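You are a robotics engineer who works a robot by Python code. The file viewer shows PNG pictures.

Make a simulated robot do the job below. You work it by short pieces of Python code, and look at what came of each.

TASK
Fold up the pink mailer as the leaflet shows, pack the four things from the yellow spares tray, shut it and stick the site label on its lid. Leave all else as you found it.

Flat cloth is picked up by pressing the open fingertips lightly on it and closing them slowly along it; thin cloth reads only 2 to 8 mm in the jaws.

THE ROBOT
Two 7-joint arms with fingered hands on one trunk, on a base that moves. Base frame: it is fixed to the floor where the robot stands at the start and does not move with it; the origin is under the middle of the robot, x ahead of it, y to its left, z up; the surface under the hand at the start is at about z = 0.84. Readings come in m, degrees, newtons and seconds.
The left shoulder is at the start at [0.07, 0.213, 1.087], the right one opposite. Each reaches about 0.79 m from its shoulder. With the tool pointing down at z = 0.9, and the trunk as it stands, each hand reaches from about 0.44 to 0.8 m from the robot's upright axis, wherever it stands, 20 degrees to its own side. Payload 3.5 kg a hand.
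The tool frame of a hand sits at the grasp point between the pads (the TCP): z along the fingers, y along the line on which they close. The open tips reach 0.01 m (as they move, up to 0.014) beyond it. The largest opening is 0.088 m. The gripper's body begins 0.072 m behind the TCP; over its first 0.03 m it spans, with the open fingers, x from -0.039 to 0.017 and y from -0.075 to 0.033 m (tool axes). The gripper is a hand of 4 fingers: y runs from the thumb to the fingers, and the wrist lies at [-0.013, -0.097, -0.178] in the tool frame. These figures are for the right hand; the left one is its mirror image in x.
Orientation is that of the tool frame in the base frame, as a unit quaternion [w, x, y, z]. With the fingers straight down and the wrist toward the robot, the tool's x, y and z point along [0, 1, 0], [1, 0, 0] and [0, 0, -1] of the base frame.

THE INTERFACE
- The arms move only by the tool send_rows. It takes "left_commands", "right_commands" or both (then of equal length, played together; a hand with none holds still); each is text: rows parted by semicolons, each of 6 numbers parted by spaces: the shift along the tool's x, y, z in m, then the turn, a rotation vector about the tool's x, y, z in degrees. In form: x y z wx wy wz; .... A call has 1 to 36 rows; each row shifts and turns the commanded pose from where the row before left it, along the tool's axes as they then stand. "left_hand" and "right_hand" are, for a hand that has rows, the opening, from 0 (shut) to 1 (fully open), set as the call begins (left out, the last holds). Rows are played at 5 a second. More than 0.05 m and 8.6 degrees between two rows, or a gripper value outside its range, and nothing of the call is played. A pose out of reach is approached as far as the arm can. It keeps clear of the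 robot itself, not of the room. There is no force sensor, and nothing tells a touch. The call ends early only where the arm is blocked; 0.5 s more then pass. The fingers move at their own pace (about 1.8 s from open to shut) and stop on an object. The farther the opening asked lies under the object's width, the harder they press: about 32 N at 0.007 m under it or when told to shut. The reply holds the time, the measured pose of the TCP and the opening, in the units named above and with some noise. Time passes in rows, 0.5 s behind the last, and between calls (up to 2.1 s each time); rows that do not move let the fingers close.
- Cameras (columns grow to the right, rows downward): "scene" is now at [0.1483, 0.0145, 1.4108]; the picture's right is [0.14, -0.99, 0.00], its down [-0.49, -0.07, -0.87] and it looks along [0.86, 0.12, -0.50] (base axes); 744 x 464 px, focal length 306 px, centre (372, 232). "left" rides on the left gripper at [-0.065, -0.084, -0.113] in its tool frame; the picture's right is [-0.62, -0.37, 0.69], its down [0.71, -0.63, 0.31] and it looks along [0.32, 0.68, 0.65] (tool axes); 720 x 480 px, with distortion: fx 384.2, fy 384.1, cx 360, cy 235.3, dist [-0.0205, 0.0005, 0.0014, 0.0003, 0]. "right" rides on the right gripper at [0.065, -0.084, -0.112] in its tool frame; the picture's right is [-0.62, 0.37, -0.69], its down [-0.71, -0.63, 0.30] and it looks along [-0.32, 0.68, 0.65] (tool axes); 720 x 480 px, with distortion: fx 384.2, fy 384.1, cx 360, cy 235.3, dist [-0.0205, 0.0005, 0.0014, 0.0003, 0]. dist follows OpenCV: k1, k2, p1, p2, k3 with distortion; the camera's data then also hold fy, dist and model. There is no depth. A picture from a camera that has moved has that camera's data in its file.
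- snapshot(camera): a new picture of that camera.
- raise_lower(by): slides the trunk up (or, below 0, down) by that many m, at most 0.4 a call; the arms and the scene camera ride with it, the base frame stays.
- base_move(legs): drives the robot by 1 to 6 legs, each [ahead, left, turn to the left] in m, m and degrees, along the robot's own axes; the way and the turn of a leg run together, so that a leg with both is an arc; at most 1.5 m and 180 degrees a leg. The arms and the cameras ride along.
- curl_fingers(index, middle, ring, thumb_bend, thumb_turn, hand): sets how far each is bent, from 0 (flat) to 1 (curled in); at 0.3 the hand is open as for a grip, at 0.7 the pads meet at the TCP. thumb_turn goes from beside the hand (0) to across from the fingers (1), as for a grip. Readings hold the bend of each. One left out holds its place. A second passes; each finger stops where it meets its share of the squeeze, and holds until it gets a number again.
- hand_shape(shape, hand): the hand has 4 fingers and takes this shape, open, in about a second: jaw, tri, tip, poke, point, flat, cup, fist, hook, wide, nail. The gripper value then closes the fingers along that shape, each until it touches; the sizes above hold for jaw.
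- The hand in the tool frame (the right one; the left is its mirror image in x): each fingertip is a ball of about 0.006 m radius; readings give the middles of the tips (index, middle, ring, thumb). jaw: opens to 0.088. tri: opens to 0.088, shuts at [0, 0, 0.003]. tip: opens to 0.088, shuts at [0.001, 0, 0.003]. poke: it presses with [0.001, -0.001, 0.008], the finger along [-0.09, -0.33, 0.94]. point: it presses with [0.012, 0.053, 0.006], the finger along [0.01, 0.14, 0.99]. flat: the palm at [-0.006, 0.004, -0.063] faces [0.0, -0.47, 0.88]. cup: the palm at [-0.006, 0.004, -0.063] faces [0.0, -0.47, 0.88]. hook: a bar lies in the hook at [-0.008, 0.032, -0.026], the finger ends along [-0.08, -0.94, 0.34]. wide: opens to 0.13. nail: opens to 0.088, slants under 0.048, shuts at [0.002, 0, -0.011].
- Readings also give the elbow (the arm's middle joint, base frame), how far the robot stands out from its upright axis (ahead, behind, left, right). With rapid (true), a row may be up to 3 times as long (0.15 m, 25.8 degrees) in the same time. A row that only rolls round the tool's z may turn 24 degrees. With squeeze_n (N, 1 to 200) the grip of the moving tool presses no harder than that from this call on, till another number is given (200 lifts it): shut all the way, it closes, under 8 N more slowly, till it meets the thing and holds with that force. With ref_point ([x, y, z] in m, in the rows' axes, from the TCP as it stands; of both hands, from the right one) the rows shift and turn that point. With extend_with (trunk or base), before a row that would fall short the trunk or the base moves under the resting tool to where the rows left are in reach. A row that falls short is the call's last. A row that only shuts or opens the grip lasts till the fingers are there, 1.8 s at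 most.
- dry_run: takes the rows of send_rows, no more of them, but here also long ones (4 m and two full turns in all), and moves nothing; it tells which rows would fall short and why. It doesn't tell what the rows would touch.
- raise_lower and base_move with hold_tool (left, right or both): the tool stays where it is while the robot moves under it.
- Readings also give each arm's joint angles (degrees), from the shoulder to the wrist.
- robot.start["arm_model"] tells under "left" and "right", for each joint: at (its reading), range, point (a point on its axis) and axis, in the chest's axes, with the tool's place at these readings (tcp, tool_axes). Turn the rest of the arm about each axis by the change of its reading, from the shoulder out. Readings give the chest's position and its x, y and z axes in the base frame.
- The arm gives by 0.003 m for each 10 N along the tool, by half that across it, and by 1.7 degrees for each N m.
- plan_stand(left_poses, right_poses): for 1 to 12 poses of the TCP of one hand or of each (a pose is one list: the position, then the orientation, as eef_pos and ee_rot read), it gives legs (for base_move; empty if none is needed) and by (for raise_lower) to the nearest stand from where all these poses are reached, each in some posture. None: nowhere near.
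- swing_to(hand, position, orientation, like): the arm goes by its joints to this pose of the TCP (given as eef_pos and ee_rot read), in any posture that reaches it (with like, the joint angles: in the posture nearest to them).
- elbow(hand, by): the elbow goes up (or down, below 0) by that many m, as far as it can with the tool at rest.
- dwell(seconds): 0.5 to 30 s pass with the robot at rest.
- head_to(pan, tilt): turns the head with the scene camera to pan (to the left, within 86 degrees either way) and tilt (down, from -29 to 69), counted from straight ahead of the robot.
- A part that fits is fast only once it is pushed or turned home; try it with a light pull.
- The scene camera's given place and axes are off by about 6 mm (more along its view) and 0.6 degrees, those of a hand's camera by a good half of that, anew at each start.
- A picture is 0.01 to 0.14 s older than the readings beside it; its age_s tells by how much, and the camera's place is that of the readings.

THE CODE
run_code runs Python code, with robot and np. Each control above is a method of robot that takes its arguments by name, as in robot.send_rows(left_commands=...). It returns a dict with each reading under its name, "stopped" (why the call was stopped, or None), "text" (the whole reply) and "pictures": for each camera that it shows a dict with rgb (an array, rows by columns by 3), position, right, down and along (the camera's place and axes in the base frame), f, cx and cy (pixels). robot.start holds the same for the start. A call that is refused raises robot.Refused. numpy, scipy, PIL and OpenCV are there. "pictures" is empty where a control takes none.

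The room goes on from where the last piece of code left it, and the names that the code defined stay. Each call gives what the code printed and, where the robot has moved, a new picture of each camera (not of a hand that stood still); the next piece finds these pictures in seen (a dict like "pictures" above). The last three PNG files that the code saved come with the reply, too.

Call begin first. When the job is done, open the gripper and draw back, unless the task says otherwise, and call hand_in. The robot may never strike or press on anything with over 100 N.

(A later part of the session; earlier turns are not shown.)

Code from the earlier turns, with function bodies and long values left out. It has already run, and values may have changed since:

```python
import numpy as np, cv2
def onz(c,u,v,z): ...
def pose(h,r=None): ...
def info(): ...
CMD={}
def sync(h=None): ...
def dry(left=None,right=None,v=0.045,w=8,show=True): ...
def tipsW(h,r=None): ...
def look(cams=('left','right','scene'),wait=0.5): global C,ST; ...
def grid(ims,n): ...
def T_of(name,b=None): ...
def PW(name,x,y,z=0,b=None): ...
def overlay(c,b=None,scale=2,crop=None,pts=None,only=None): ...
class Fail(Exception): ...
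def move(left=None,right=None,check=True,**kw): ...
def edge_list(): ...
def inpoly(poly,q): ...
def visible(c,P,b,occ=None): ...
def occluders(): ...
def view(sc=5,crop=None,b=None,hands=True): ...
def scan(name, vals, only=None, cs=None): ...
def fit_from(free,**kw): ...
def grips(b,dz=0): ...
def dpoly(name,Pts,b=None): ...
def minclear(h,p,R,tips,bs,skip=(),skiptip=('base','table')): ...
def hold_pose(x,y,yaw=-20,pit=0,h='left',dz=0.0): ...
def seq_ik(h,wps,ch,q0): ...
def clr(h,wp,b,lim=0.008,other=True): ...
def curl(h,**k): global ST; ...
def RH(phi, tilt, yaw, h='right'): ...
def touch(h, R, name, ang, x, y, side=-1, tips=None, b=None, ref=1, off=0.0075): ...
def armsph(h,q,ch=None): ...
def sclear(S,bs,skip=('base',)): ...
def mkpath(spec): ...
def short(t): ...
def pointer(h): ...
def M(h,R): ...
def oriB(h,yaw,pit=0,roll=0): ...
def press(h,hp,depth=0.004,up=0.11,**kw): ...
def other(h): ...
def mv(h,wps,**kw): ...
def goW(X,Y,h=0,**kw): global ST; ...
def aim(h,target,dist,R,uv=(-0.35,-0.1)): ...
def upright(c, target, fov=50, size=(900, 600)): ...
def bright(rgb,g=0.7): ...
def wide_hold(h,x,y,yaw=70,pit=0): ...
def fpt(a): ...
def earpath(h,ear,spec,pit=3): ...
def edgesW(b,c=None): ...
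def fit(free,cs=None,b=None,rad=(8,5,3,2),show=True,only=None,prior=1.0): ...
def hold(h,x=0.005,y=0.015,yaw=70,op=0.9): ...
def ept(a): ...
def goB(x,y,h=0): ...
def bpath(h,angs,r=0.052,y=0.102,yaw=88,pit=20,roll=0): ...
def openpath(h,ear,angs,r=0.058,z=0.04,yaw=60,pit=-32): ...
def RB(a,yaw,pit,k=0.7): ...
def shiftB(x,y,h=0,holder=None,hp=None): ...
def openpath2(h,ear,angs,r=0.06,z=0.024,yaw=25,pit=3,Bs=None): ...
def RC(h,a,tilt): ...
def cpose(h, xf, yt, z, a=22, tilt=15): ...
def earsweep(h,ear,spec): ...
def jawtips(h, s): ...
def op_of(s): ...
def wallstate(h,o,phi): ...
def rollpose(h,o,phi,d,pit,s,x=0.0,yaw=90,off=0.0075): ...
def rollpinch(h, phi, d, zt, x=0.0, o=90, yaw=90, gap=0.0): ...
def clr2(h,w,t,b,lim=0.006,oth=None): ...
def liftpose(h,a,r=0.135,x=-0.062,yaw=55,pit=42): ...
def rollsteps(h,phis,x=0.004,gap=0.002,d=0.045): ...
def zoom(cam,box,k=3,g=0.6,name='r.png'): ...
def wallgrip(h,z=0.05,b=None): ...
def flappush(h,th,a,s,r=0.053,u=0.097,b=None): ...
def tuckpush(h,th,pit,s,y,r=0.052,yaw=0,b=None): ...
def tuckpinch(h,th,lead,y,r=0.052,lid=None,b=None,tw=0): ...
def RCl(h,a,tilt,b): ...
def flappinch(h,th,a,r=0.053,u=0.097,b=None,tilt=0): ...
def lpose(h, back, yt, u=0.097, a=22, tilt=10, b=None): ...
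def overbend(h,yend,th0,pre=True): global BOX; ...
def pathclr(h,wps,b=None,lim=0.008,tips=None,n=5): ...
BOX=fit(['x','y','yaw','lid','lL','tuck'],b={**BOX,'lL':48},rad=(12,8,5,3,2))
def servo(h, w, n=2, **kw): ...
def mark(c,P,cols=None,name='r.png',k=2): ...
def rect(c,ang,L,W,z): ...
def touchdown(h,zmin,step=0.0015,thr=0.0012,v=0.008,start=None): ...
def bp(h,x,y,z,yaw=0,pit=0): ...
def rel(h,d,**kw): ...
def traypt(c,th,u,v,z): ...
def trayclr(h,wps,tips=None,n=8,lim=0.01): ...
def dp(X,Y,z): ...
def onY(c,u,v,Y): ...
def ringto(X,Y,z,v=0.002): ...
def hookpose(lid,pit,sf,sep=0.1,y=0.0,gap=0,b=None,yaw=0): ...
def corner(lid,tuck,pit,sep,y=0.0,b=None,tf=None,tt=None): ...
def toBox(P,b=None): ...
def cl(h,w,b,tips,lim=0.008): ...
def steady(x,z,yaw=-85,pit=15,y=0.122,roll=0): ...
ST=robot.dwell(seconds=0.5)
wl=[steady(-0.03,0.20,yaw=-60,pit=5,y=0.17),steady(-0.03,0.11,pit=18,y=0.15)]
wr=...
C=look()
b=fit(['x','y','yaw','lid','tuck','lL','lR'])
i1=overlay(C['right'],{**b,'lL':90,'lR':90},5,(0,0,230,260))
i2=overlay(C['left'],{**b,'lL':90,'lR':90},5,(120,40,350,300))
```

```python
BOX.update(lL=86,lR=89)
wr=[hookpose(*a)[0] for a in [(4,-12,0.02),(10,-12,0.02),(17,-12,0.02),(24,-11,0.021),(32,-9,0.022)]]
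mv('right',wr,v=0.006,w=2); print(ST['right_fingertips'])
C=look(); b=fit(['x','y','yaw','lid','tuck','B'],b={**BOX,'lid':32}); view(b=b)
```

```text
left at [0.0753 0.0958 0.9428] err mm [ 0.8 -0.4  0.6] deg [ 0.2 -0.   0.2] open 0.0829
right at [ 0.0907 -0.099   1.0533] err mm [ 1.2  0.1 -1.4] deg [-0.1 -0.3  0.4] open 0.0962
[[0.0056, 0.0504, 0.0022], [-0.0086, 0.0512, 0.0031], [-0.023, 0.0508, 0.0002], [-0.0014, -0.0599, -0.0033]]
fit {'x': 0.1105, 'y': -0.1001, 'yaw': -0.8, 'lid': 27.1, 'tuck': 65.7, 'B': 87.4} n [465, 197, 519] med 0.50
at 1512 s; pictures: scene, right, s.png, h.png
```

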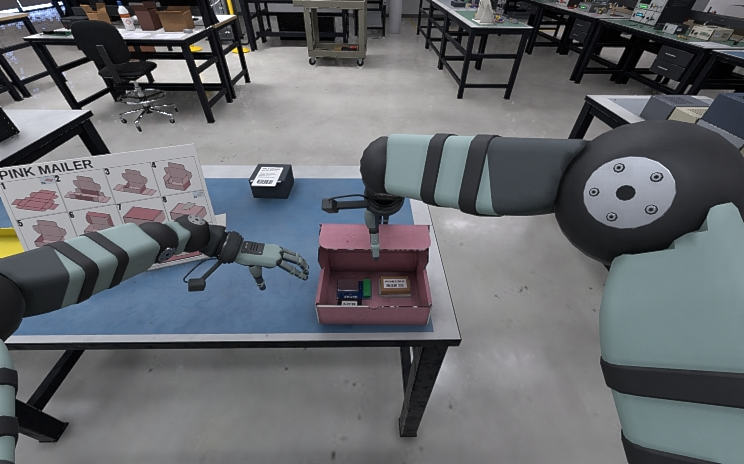

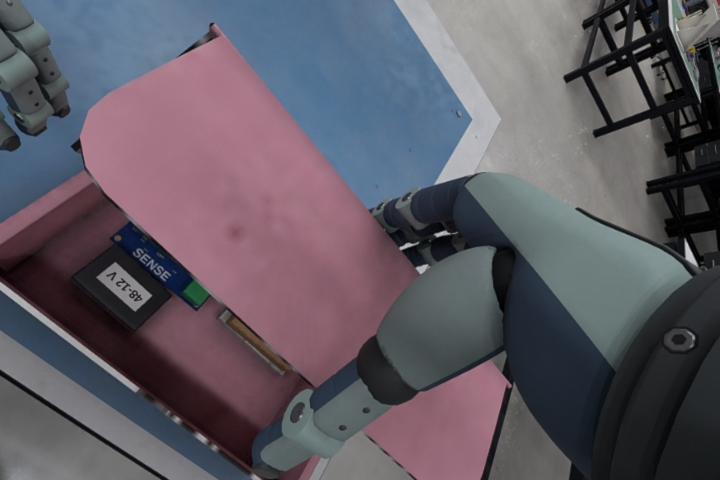

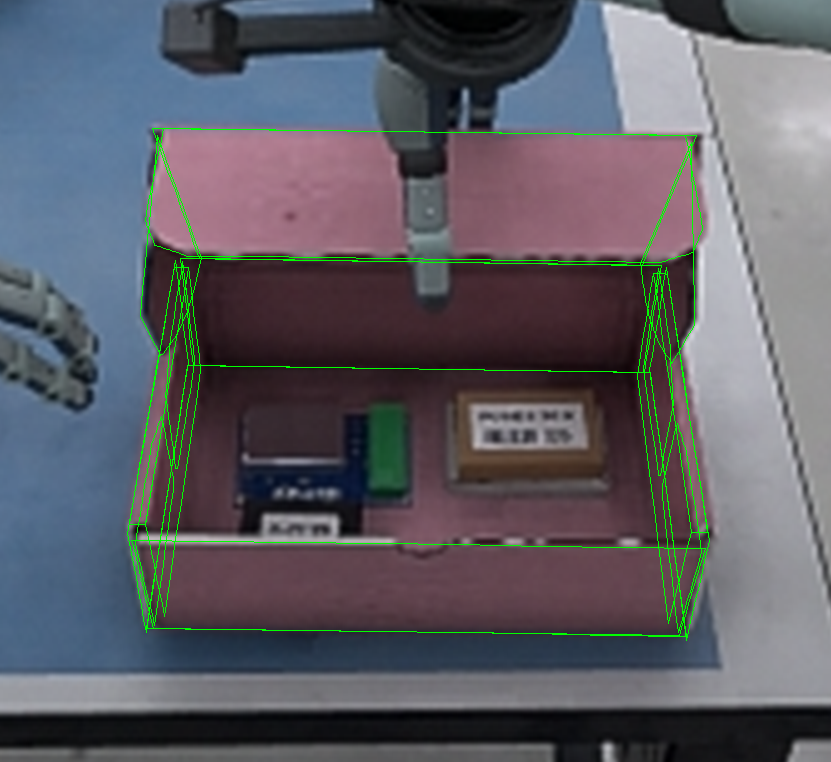

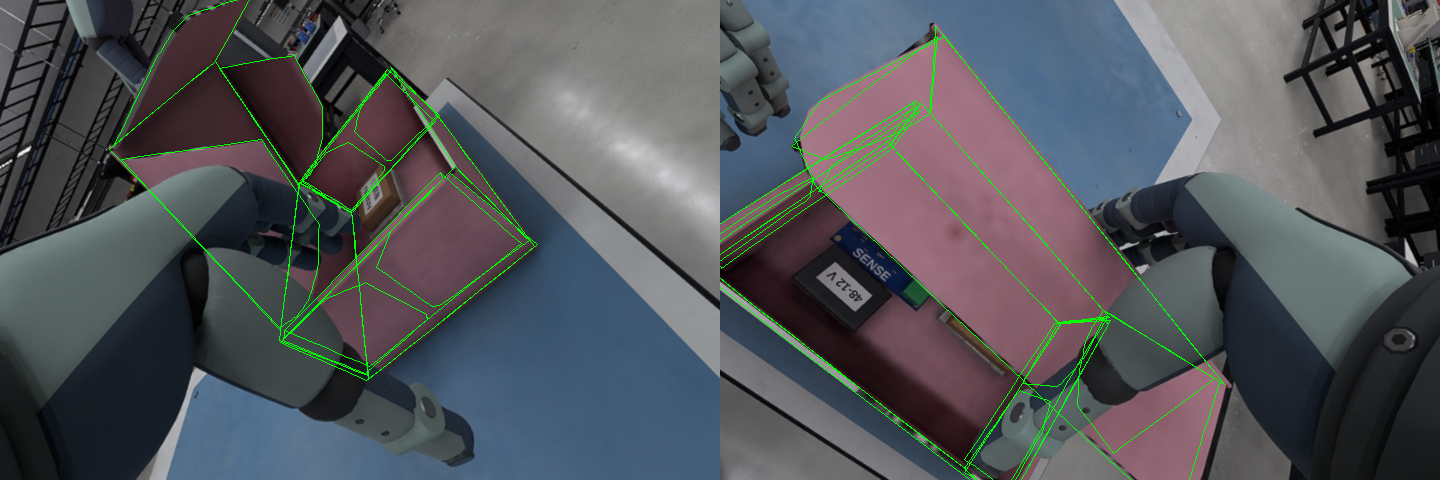

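```python
def tipgap(b,h='right'):
    T=tipsW(h); 
    for nm,i in (('lid',[0,1,2]),('tuck',[3])):
        p,R=T_of(nm,b); q=(T[i]-p)@R; print(nm,'along',(q[:,0]-0.312).round(4),'gap',((-q[:,2]-0.0075)*1000).round(1))
tipgap(b)
BOX.update(B=87.5,x=0.1103,y=-0.1005,yaw=-0.6,tuck=66)
wr=[hookpose(*a)[0] for a in [(34,-7,0.023),(40,-4,0.024),(46,1,0.025)]]
mv('right',wr,v=0.005,w=2); print(ST['right_fingertips'])
C=look(); b=fit(['x','y','yaw','lid','tuck','B','lL','lR'],b={**BOX,'lid':45}); tipgap(b); view(b=b)
zoom('scene',(300,220,450,330),8,name='t.png')
```

```text
lid along [-0.0236 -0.0249 -0.0223] gap [-5.1 -4.7 -3.3]
tuck along [0.0961] gap [-5.4]
left at [0.0752 0.0956 0.943 ] err mm [ 0.6 -0.5  0.8] deg [ 0.2 -0.   0.2] open 0.0829
right at [ 0.0587 -0.0995  1.0249] err mm [ 0.9 -1.6  0.5] deg [-0.  -0.3  0.3] open 0.0963
[[0.0056, 0.0504, 0.0022], [-0.0086, 0.0512, 0.0031], [-0.023, 0.0508, 0.0002], [-0.0014, -0.0599, -0.0033]]
fit {'x': 0.1099, 'y': -0.1004, 'yaw': -0.8, 'lid': 43.2, 'tuck': 65.3, 'B': 87.5, 'lL': 85.9, 'lR': 86.7} n [412, 180, 279] med 0.51
lid along [-0.0249 -0.0262 -0.0237] gap [-4.3 -4.2 -2.5]
tuck along [0.0919] gap [4.6]
at 1515 s; pictures: scene, right, s.png, h.png, t.png
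```

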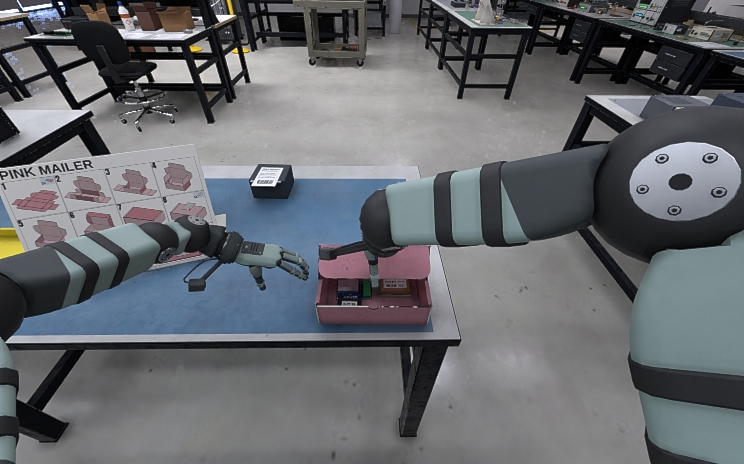

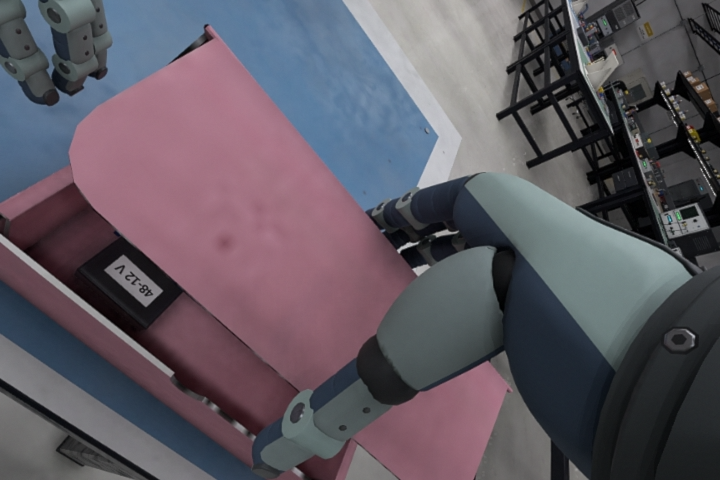

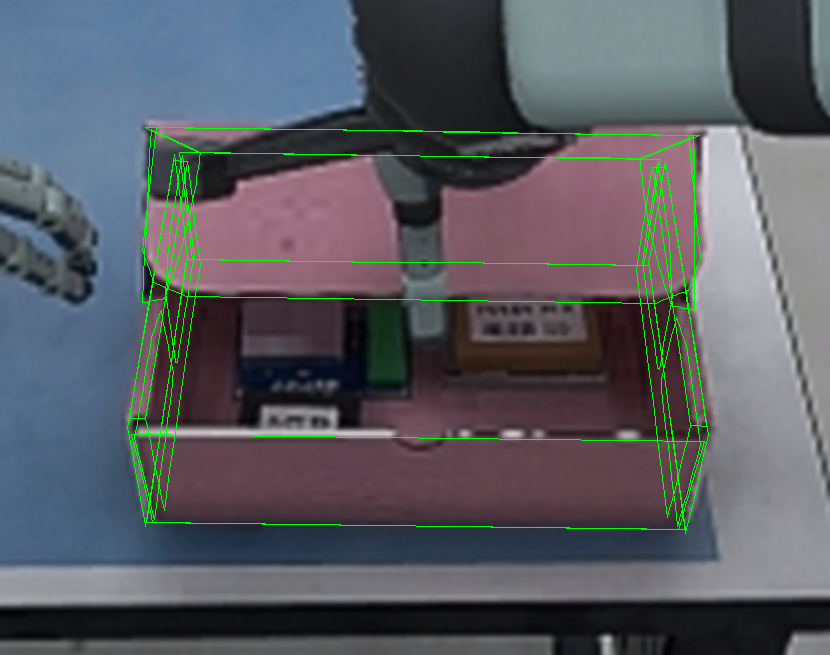

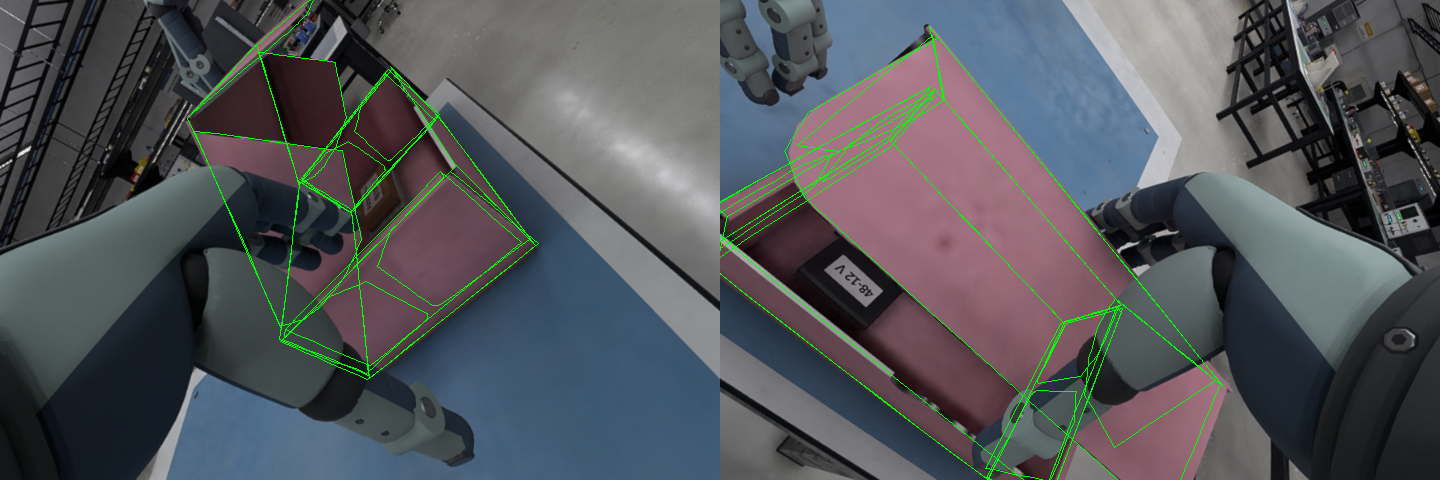

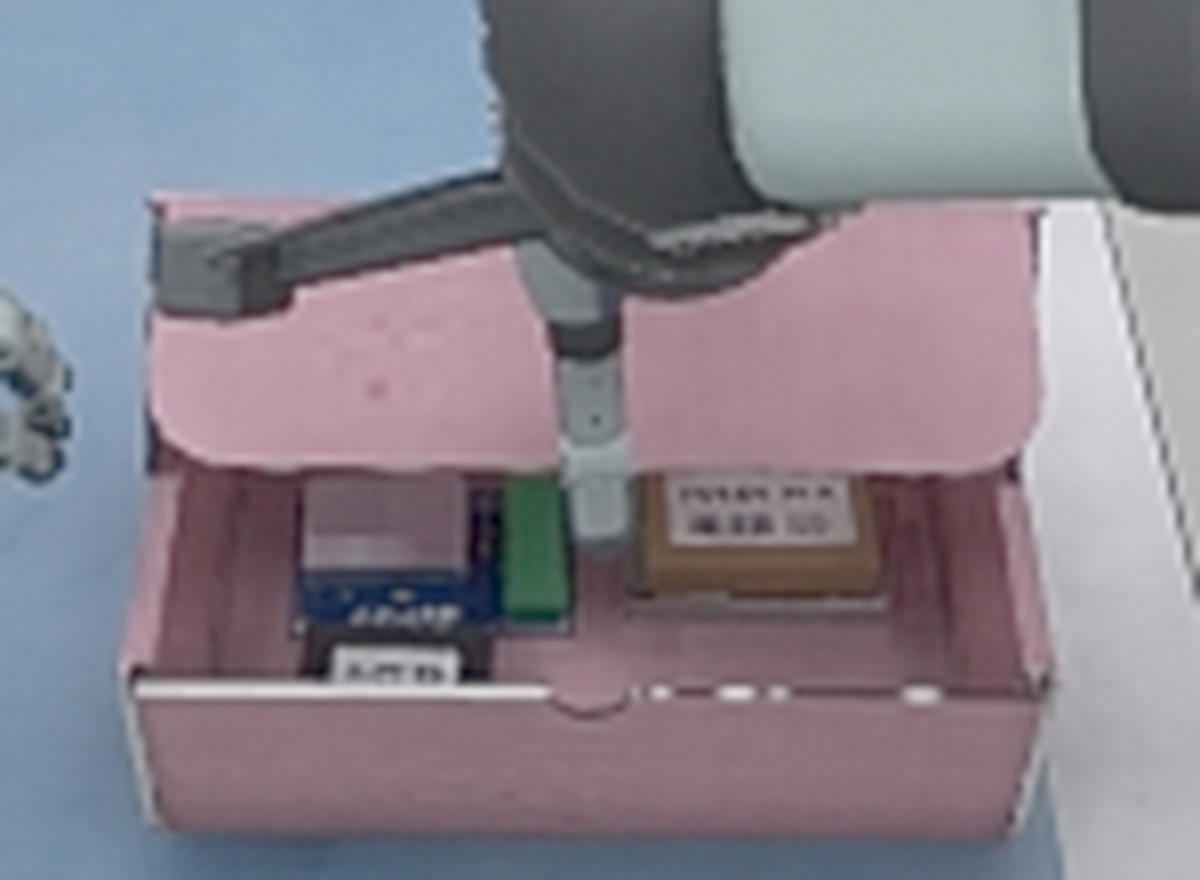

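```python
wr=[hookpose(*a)[0] for a in [(51,5,0.025),(55.5,9,0.025)]]
mv('right',wr,v=0.004,w=1.5); print(ST['right_fingertips'])
C=look(); b=fit(['x','y','yaw','lid','tuck','B','lL','lR'],b={**BOX,'lid':53}); tipgap(b); view(b=b)
zoom('left',(220,0,480,260),4,name='t.png')
```

```text
left at [0.0754 0.0957 0.9429] err mm [ 0.8 -0.5  0.7] deg [ 0.2 -0.   0.2] open 0.0829
right at [ 0.0437 -0.0999  1.0027] err mm [ 1.  -2.1  0.6] deg [-0.  0.  0.] open 0.0964
[[0.0056, 0.0504, 0.0022], [-0.0086, 0.0512, 0.0031], [-0.023, 0.0508, 0.0002], [-0.0014, -0.0599, -0.0033]]
fit {'x': 0.1094, 'y': -0.0999, 'yaw': -0.7, 'lid': 52.2, 'tuck': 66.2, 'B': 88.1, 'lL': 84.3, 'lR': 84.5} n [406, 163, 142] med 0.60
lid along [-0.0265 -0.0271 -0.0253] gap [-4.  -4.2 -2.4]
tuck along [0.0896] gap [8.3]
at 1517 s; pictures: scene, right, s.png, h.png, t.png
```

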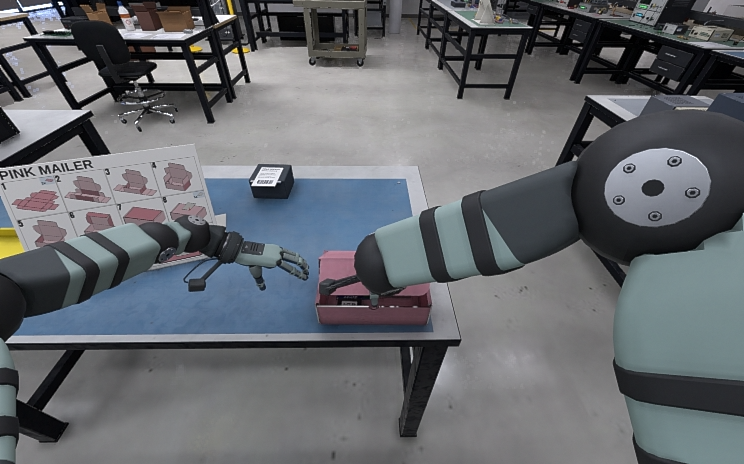

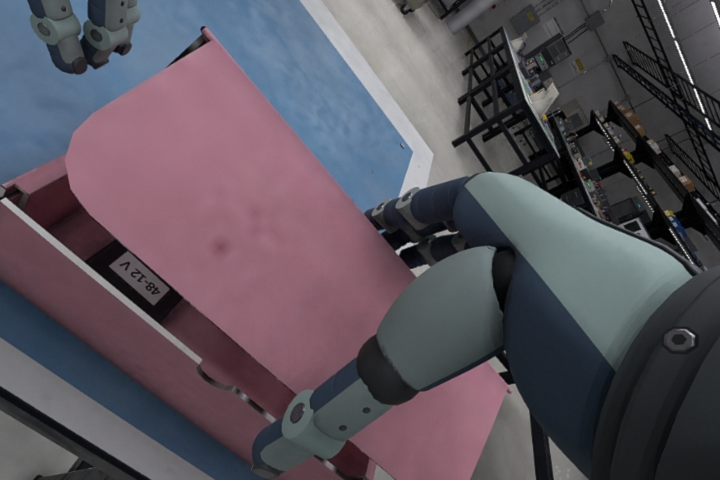

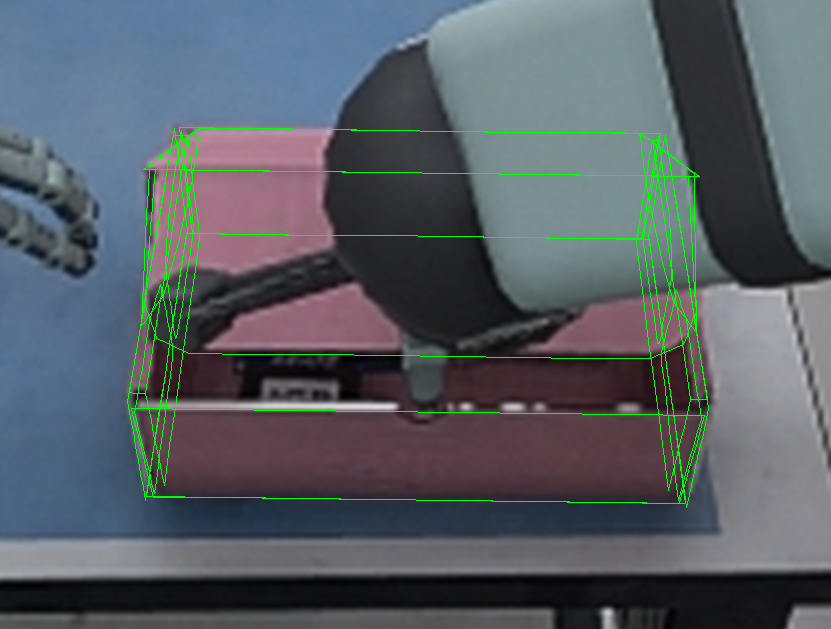

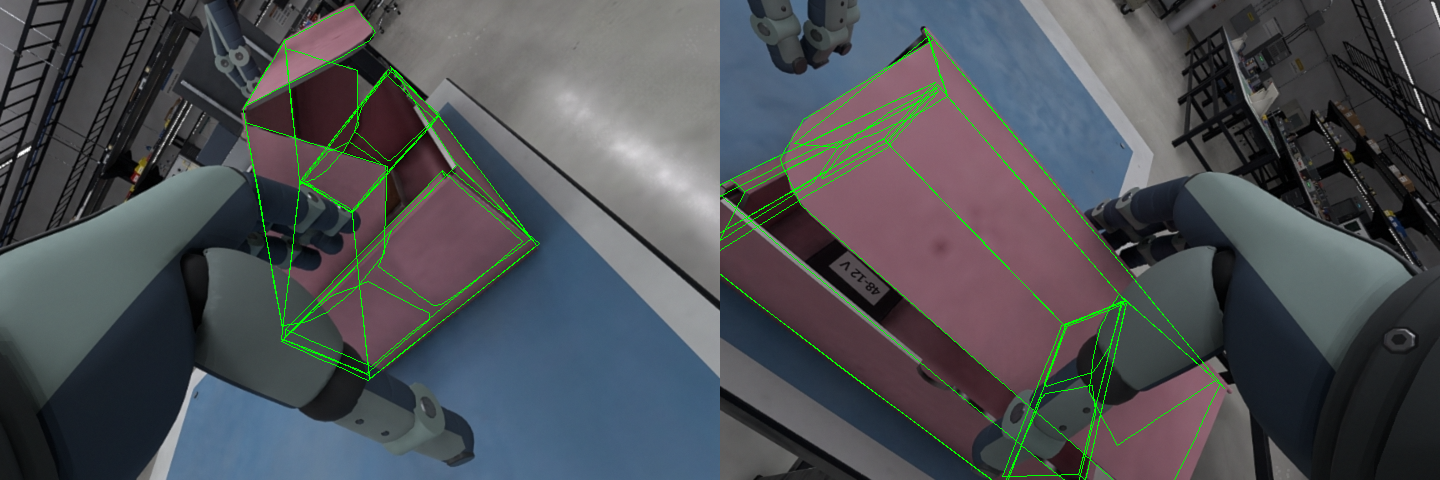

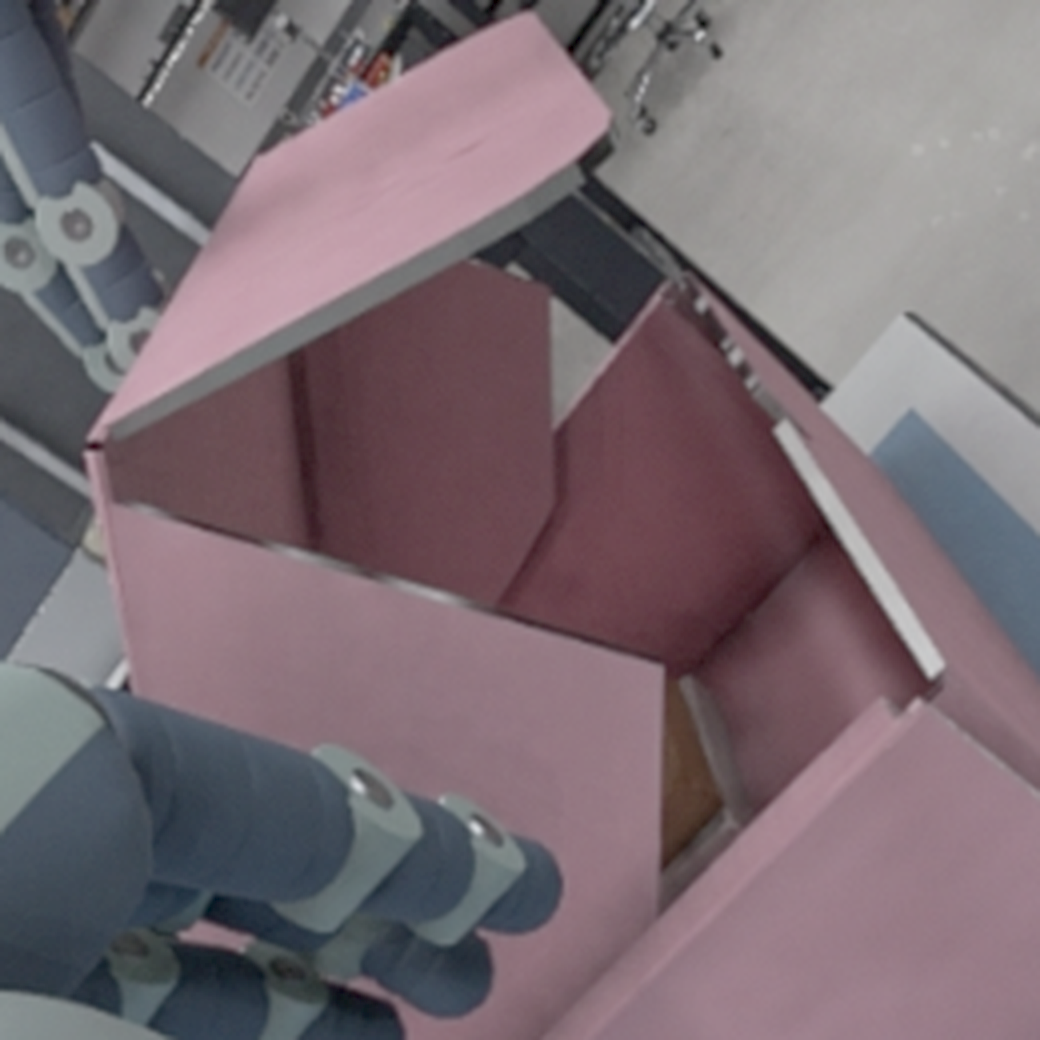

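```python
BOX.update({k:b[k] for k in ['x','y','yaw','lid','tuck','B']}); BOX.update(lL=88,lR=88)
c=C['left']
for z in (0.922,0.924,0.926):
    print(z,[toBox(onz(c,220+u/4-0.5,v/4-0.5,z)).round(4)[:2] for u,v in [(922,702),(885,700),(615,1035),(545,1035)]])
print(toBox(c['position']), toBox(onz(c,220+945/4-0.5,675/4-0.5,0.924)))
print(toBox(onz(c,537,246,0.843)),toBox(onz(c,385,370,0.843)))
```

```text
0.922 [array([-0.0785,  0.125 ]), array([-0.0743,  0.1176]), array([-0.0163,  0.1302]), array([-0.0019,  0.1154])]
0.924 [array([-0.0791,  0.1285]), array([-0.075 ,  0.1212]), array([-0.0181,  0.1336]), array([-0.004 ,  0.1191])]
0.926 [array([-0.0797,  0.1319]), array([-0.0757,  0.1248]), array([-0.0199,  0.137 ]), array([-0.0061,  0.1228])]
[-0.1088  0.3009  0.1788] [-0.0833  0.1277  0.0795]
[-0.0782  0.123  -0.0015] [ 0.0623  0.1253 -0.0015]
at 1517 s; pictures: none, as the robot has not moved
```

```python
servo('left',steady(-0.035,0.094,yaw=-88,pit=18,y=0.1235,roll=0),v=0.008)
print([toBox(t).round(4) for t in tipsW('left')])
for i in range(7):
    rel('left',[0,0,-0.0017],v=0.003,quiet=True,check=False); print((pose('left')[0]-CMD['left'][0]).round(4),[toBox(t).round(4)[1:] for t in tipsW('left')[:3]])
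C=look(); zoom('left',(220,0,480,300),3,name='t.png')
```

```text
left err [ 1.5  0.1 -1. ]
[array([-0.04  ,  0.1241,  0.0941]), array([-0.0264,  0.1225,  0.0936]), array([-0.0125,  0.123 ,  0.0965]), array([-0.0387,  0.2198,  0.0635])]
[ 0.0002 -0.0001 -0.0009] [array([0.1235, 0.0921]), array([0.1218, 0.0916]), array([0.1224, 0.0945])]
[-0.0006  0.001   0.0002] [array([0.1246, 0.0915]), array([0.1229, 0.091 ]), array([0.1235, 0.0939])]
[-0.0004 -0.0001 -0.0003] [array([0.1235, 0.0893]), array([0.1218, 0.0888]), array([0.1224, 0.0917])]
[ 0.0004 -0.001  -0.001 ] [array([0.1226, 0.0869]), array([0.1209, 0.0864]), array([0.1215, 0.0893])]
[0.0003 0.0002 0.0005] [array([0.1238, 0.0867]), array([0.1221, 0.0862]), array([0.1227, 0.0891])]
[0.0008 0.0006 0.0001] [array([0.1242, 0.0846]), array([0.1225, 0.0841]), array([0.123, 0.087])]
[ 0.0005 -0.0009  0.0007] [array([0.1227, 0.0836]), array([0.121 , 0.0831]), array([0.1216, 0.086 ])]
at 1524 s; pictures: scene, left, t.png
```

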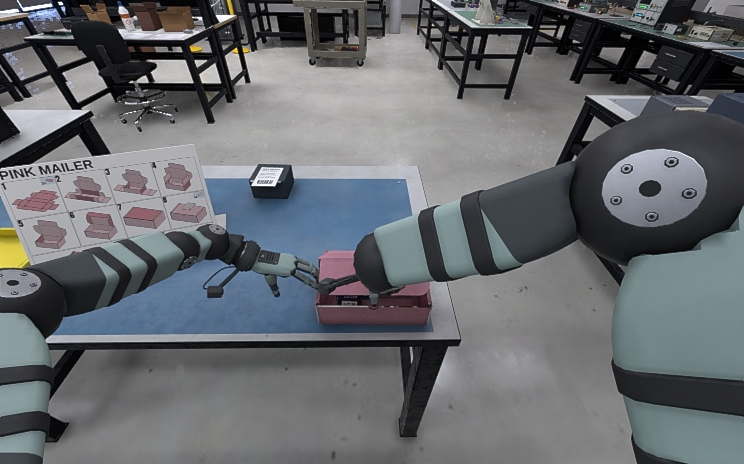

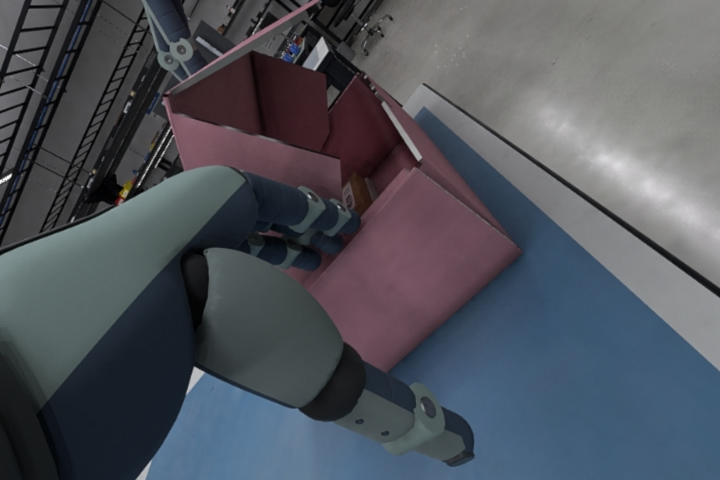

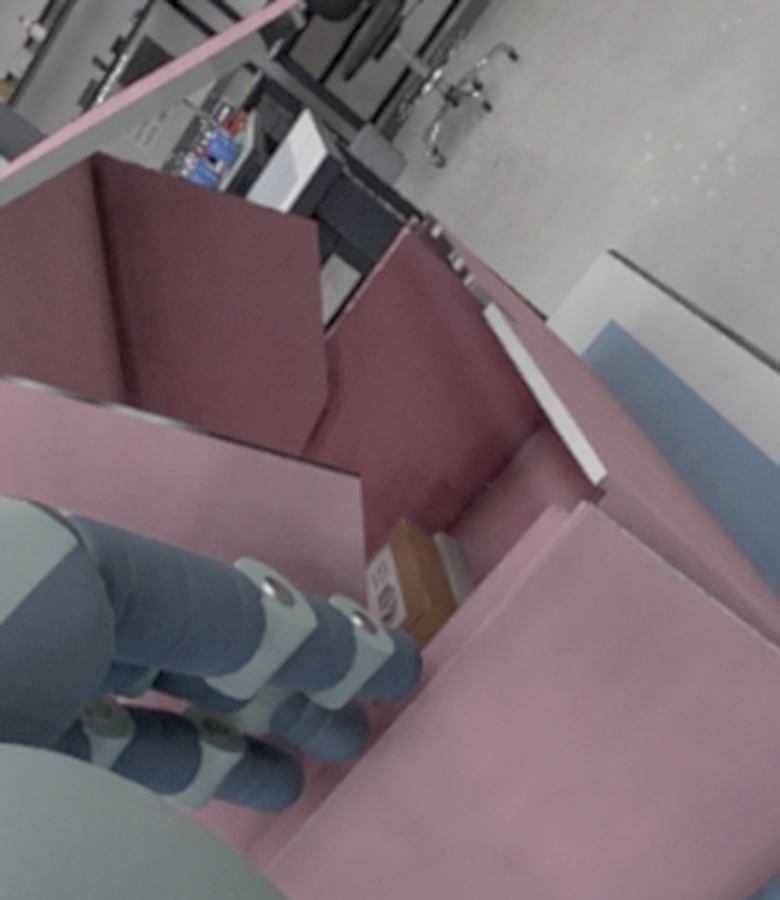

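```python
rel('left',[0,0.0005,-0.002],v=0.002,quiet=True,check=False); print((pose('left')[0]-CMD['left'][0]).round(4),[toBox(t).round(4)[1:] for t in tipsW('left')[:3]])
GL,GT=-0.004,0.0
def corner2(lid,tuck,pit,sep,y=0.0):
    (p,R),bb,sf,r=corner(lid,tuck,pit,sep,y)
    nl=-T_of('lid',bb)[1][:,2]; nt=-T_of('tuck',bb)[1][:,2]; ey=T_of('lid',bb)[1][:,1]
    p=p+np.linalg.solve(np.array([nl,nt,ey]),[GL,GT,0]); return (p,R),bb,sf,r
def cstep(lid,tuck,pit,sep,v=0.004,fitit=True):
    global b,C
    w,bb,sf,r=corner2(lid,tuck,pit,sep); print('goal',toBox(w[0]).round(4),'from',toBox(CMD['right'][0]).round(4),'sf %.3f r %.3f'%(sf,r))
    move(right=[w],rh=op_of(sep),v=v,w=1.5,hold=1,quiet=True); print(ST['right_fingertips'])
    if fitit:
        C=look(); b=fit(['x','y','yaw','lid','tuck'],b=bb); tipgap(b); print('tip',toBox(PW('tuck',0.3845,0,0,b),b).round(4)[[0,2]])
for a in [(52,72,10,0.1),(52,80,12,0.095),(52,88,14,0.086),(53,96,17,0.078),(55,103,21,0.072)]:
    w,bb,sf,r=corner2(*a); print(a,toBox(w[0]).round(4),'sf %.3f r %.3f'%(sf,r),cl('right',w,bb,jawtips('right',a[3]),0.004))
cstep(52,72,10,0.1)
view(b=b)
```

```text
[ 0.0006 -0.0011  0.0023] [array([0.1231, 0.0833]), array([0.1205, 0.0832]), array([0.122 , 0.0858])]
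(52, 72, 10, 0.1) [-0.0603  0.      0.1532] sf 0.035 r 0.074 {'f0/lid': -3, 'f1/lid': -3, 'f2/lid': -1, 'thumb/tuck': 3}
(52, 80, 12, 0.095) [-0.0533  0.      0.1484] sf 0.040 r 0.069 {'f0/lid': -3, 'f1/lid': -3, 'f2/lid': -1, 'thumb/tuck': 1}
(52, 88, 14, 0.086) [-0.0469  0.      0.1464] sf 0.041 r 0.062 {'f0/lid': -3, 'f1/lid': -3, 'f2/lid': -1, 'thumb/tuck': 1}
(53, 96, 17, 0.078) [-0.0426 -0.      0.1428] sf 0.043 r 0.056 {'f0/lid': -3, 'f1/lid': -3, 'f2/lid': -2, 'thumb/tuck': 1}
(55, 103, 21, 0.072) [-0.0407  0.      0.1375] sf 0.043 r 0.052 {'f0/lid': -3, 'f1/lid': -3, 'f2/lid': -2, 'thumb/tuck': 1}
goal [-0.0603  0.      0.1532] from [-0.0668  0.0013  0.1576] sf 0.035 r 0.074
[[0.0052, 0.0508, 0.0028], [-0.01, 0.0509, 0.0033], [-0.023, 0.0508, 0.0002], [-0.0014, -0.0599, -0.0033]]
fit {'x': 0.109, 'y': -0.0997, 'yaw': -0.7, 'lid': 51.3, 'tuck': 71.5} n [313, 152, 147] med 0.58
lid along [-0.0345 -0.035  -0.0325] gap [-2.8 -3.  -1.1]
tuck along [0.0859] gap [6.1]
tip [-0.0993  0.142 ]
at 1526 s; pictures: scene, right, s.png, h.png
```

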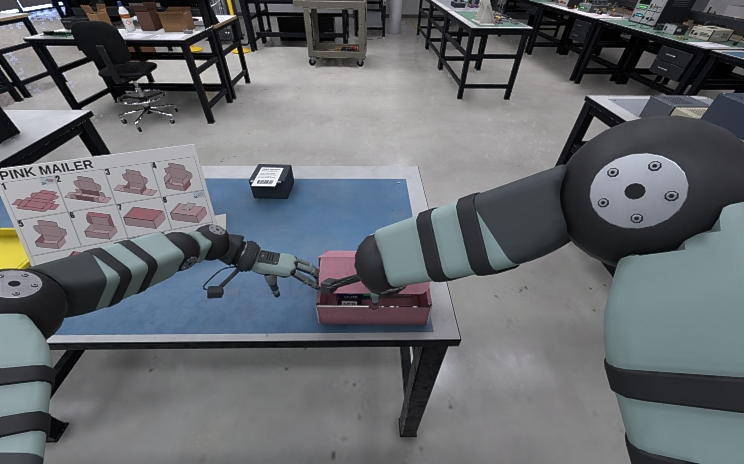

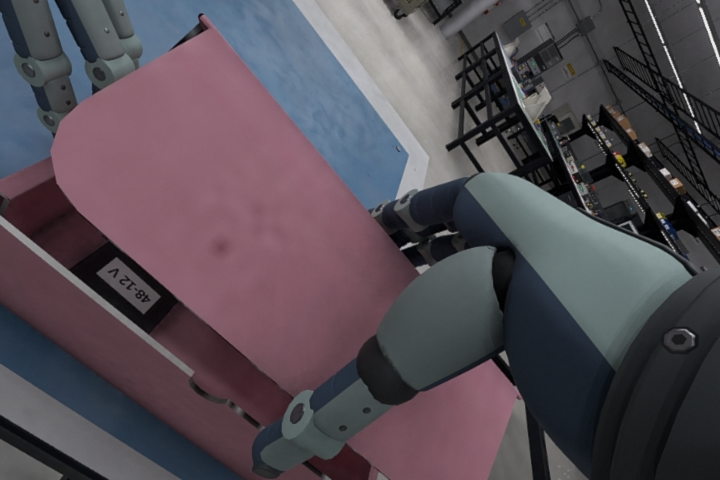

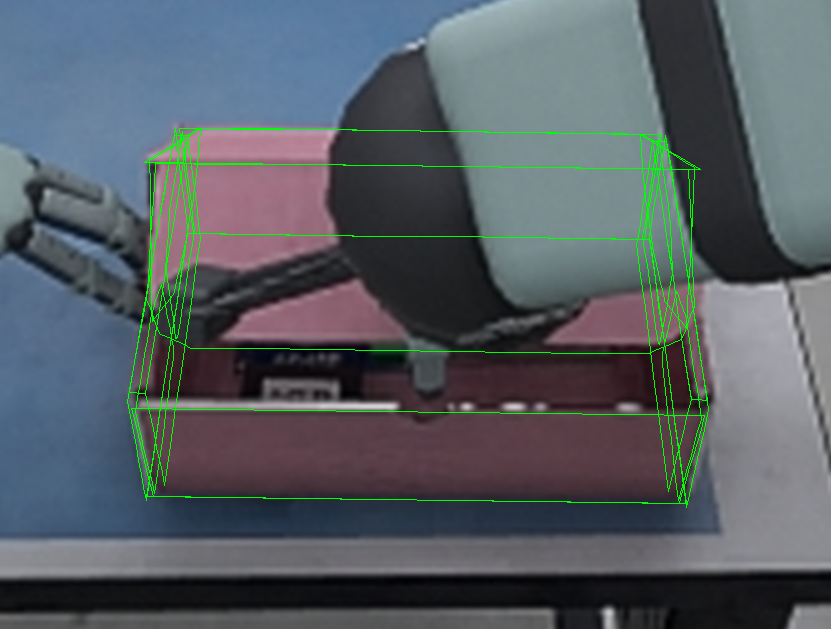

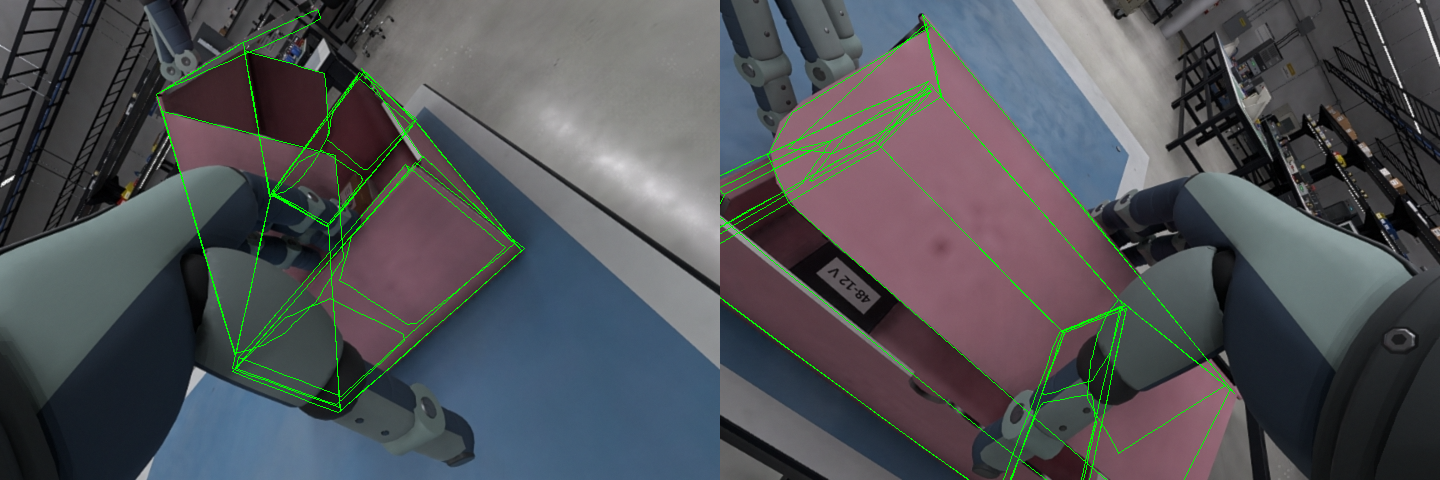

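```python
cstep(52,81,12,0.094)
z1=zoom('left',(130,0,450,240),3,name=None)
cstep(52,89,14,0.085)
z2=zoom('left',(130,0,450,240),3,name=None)
view(b=b); grid([z1,z2],2).save('t.png')
```

```text
goal [-0.0522  0.      0.148 ] from [-0.0603  0.      0.1532] sf 0.040 r 0.068
[[0.0055, 0.0475, 0.003], [-0.0088, 0.0469, 0.0027], [-0.022, 0.0446, -0.0007], [-0.0003, -0.0506, 0.0007]]
fit {'x': 0.1101, 'y': -0.0995, 'yaw': -0.8, 'lid': 51.0, 'tuck': 75.4} n [352, 137, 141] med 0.50
lid along [-0.0372 -0.0379 -0.0338] gap [-3.6 -2.8 -2.6]
tuck along [0.0762] gap [-5.]
tip [-0.0963  0.1385]
goal [-0.046   0.      0.1461] from [-0.0522  0.      0.148 ] sf 0.042 r 0.061
[[0.0044, 0.0395, 0.0049], [-0.0094, 0.0445, 0.0026], [-0.0226, 0.0419, 0.0002], [0.0001, -0.0423, 0.0023]]
fit {'x': 0.1094, 'y': -0.1003, 'yaw': -0.7, 'lid': 53.5, 'tuck': 83.5} n [382, 142, 148] med 0.62
lid along [-0.041  -0.0423 -0.0386] gap [-4.3  1.1  0.4]
tuck along [0.0607] gap [-3.2]
tip [-0.0921  0.1232]
at 1530 s; pictures: scene, right, s.png, h.png, t.png
```

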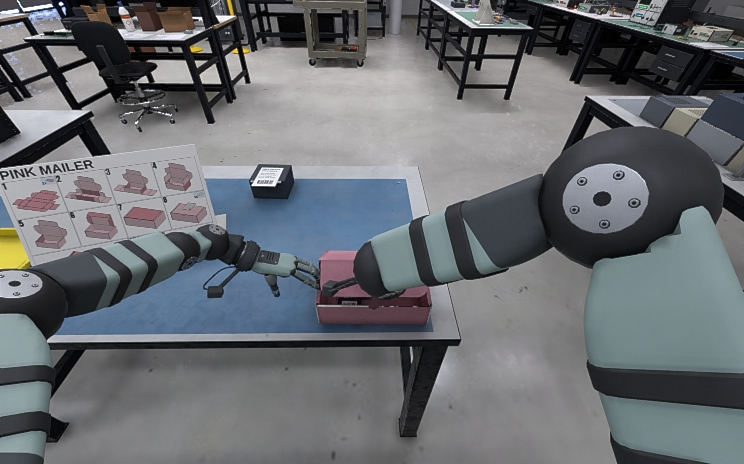

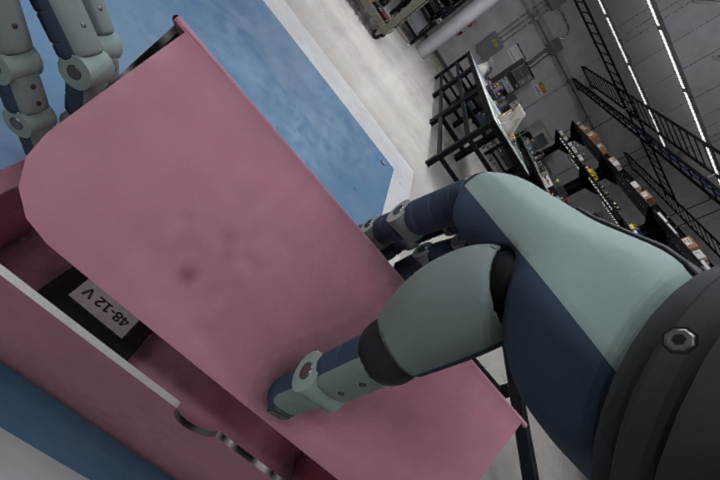

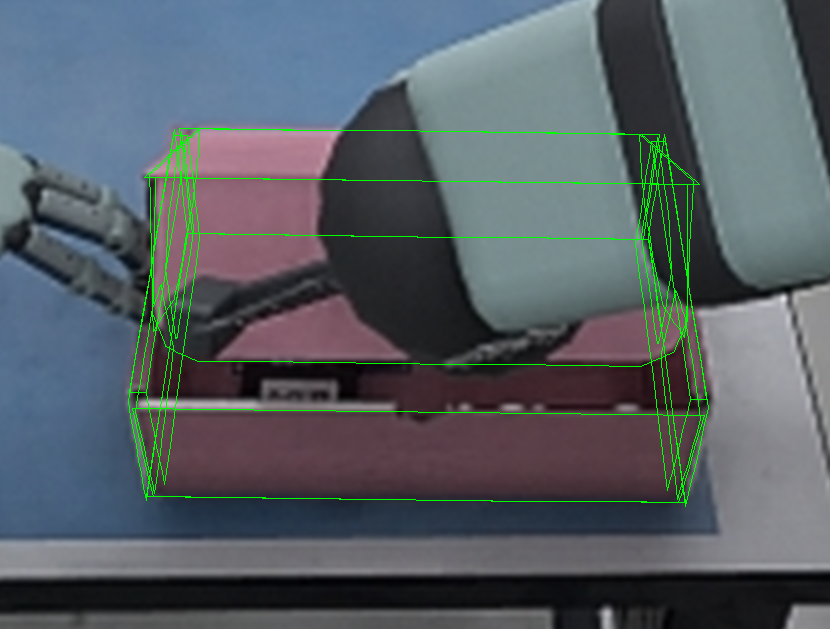

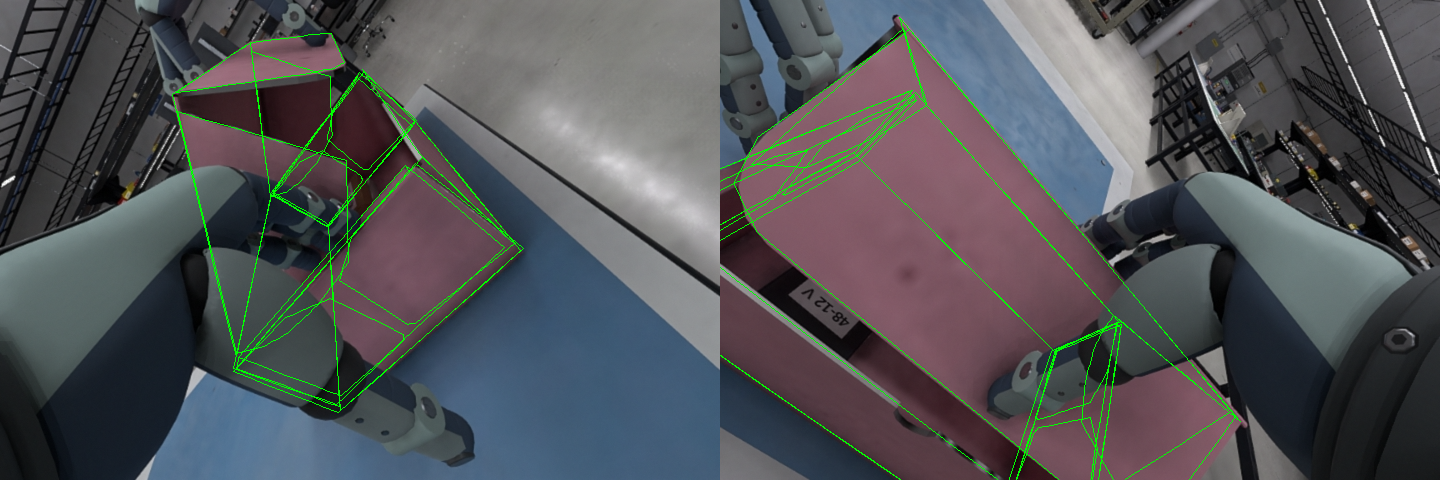

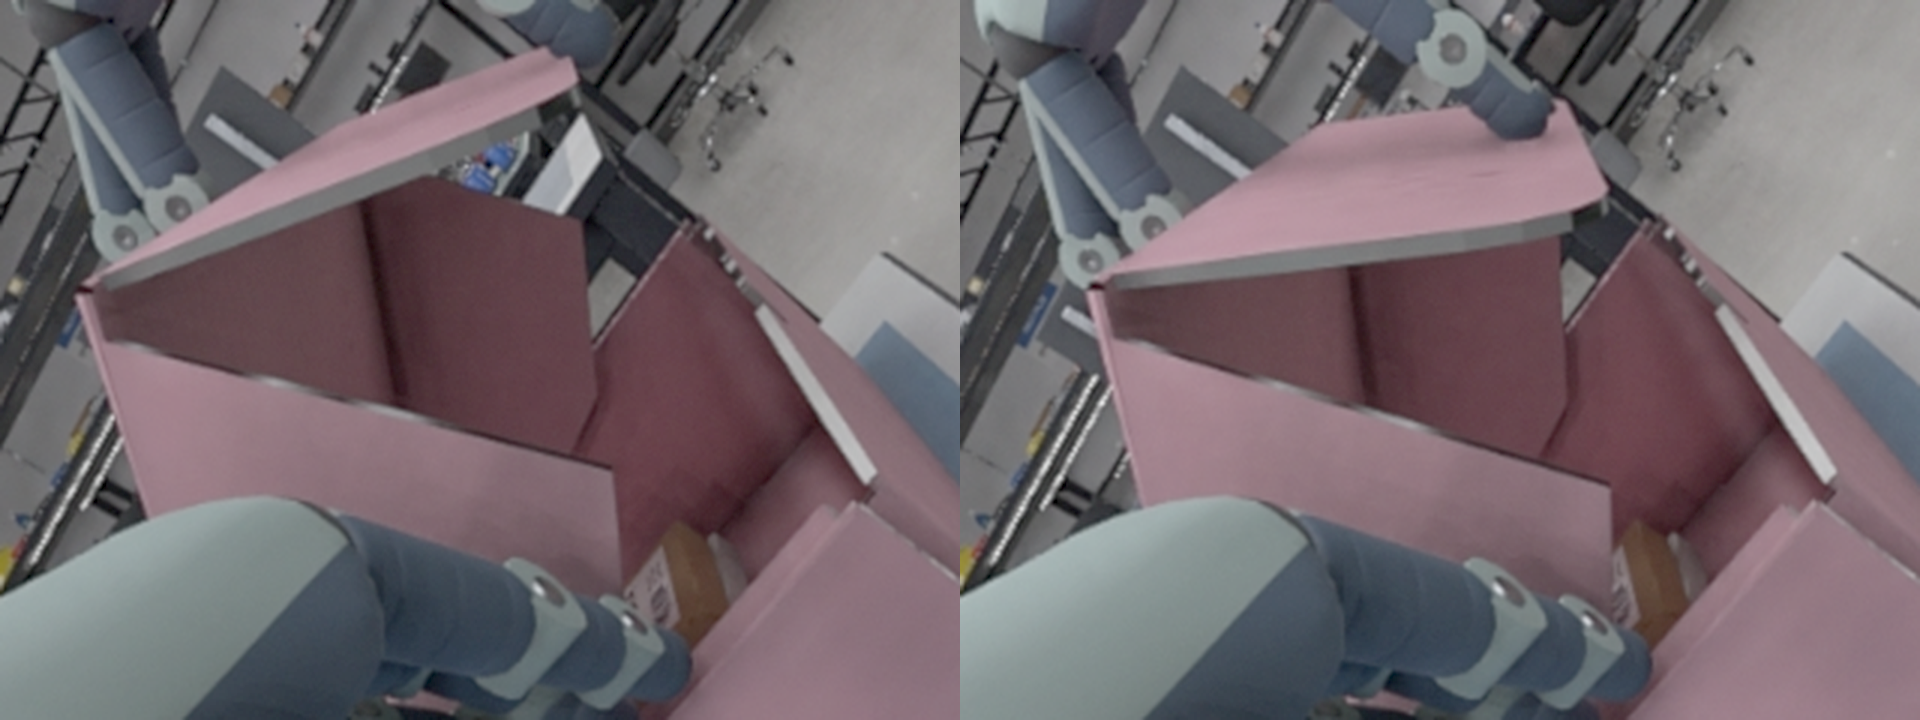

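```python
GT=-0.003; GL=-0.003
cstep(54,94,17,0.077)
z1=zoom('left',(130,0,450,240),3,name=None)
cstep(58,102,22,0.071)
z2=zoom('left',(130,0,450,240),3,name=None)
view(b=b); grid([z1,z2],2).save('t.png')
```

```text
goal [-0.0418  0.      0.1414] from [-0.046   0.      0.1461] sf 0.041 r 0.054
[[0.0045, 0.0385, 0.0054], [-0.0094, 0.0445, 0.0026], [-0.0227, 0.0391, 0.0001], [0.0001, -0.0423, 0.0023]]
fit {'x': 0.1099, 'y': -0.1, 'yaw': -0.6, 'lid': 53.4, 'tuck': 89.6} n [374, 119, 106] med 0.67
lid along [-0.0463 -0.0475 -0.0424] gap [-5.2  1.3 -1.7]
tuck along [0.0624] gap [-5.7]
tip [-0.0862  0.1182]
goal [-0.0406  0.      0.1316] from [-0.0418  0.      0.1414] sf 0.043 r 0.050
[[0.0055, 0.0382, 0.0046], [-0.0094, 0.0445, 0.0026], [-0.0227, 0.0391, 0.0001], [-0.0005, -0.042, 0.0039]]
fit {'x': 0.1099, 'y': -0.0997, 'yaw': -0.7, 'lid': 56.4, 'tuck': 96.7} n [344, 111, 85] med 0.59
lid along [-0.0497 -0.0515 -0.0465] gap [-4.3  2.1 -1. ]
tuck along [0.0638] gap [-5.4]
tip [-0.0805  0.1046]
at 1533 s; pictures: scene, right, s.png, h.png, t.png
```

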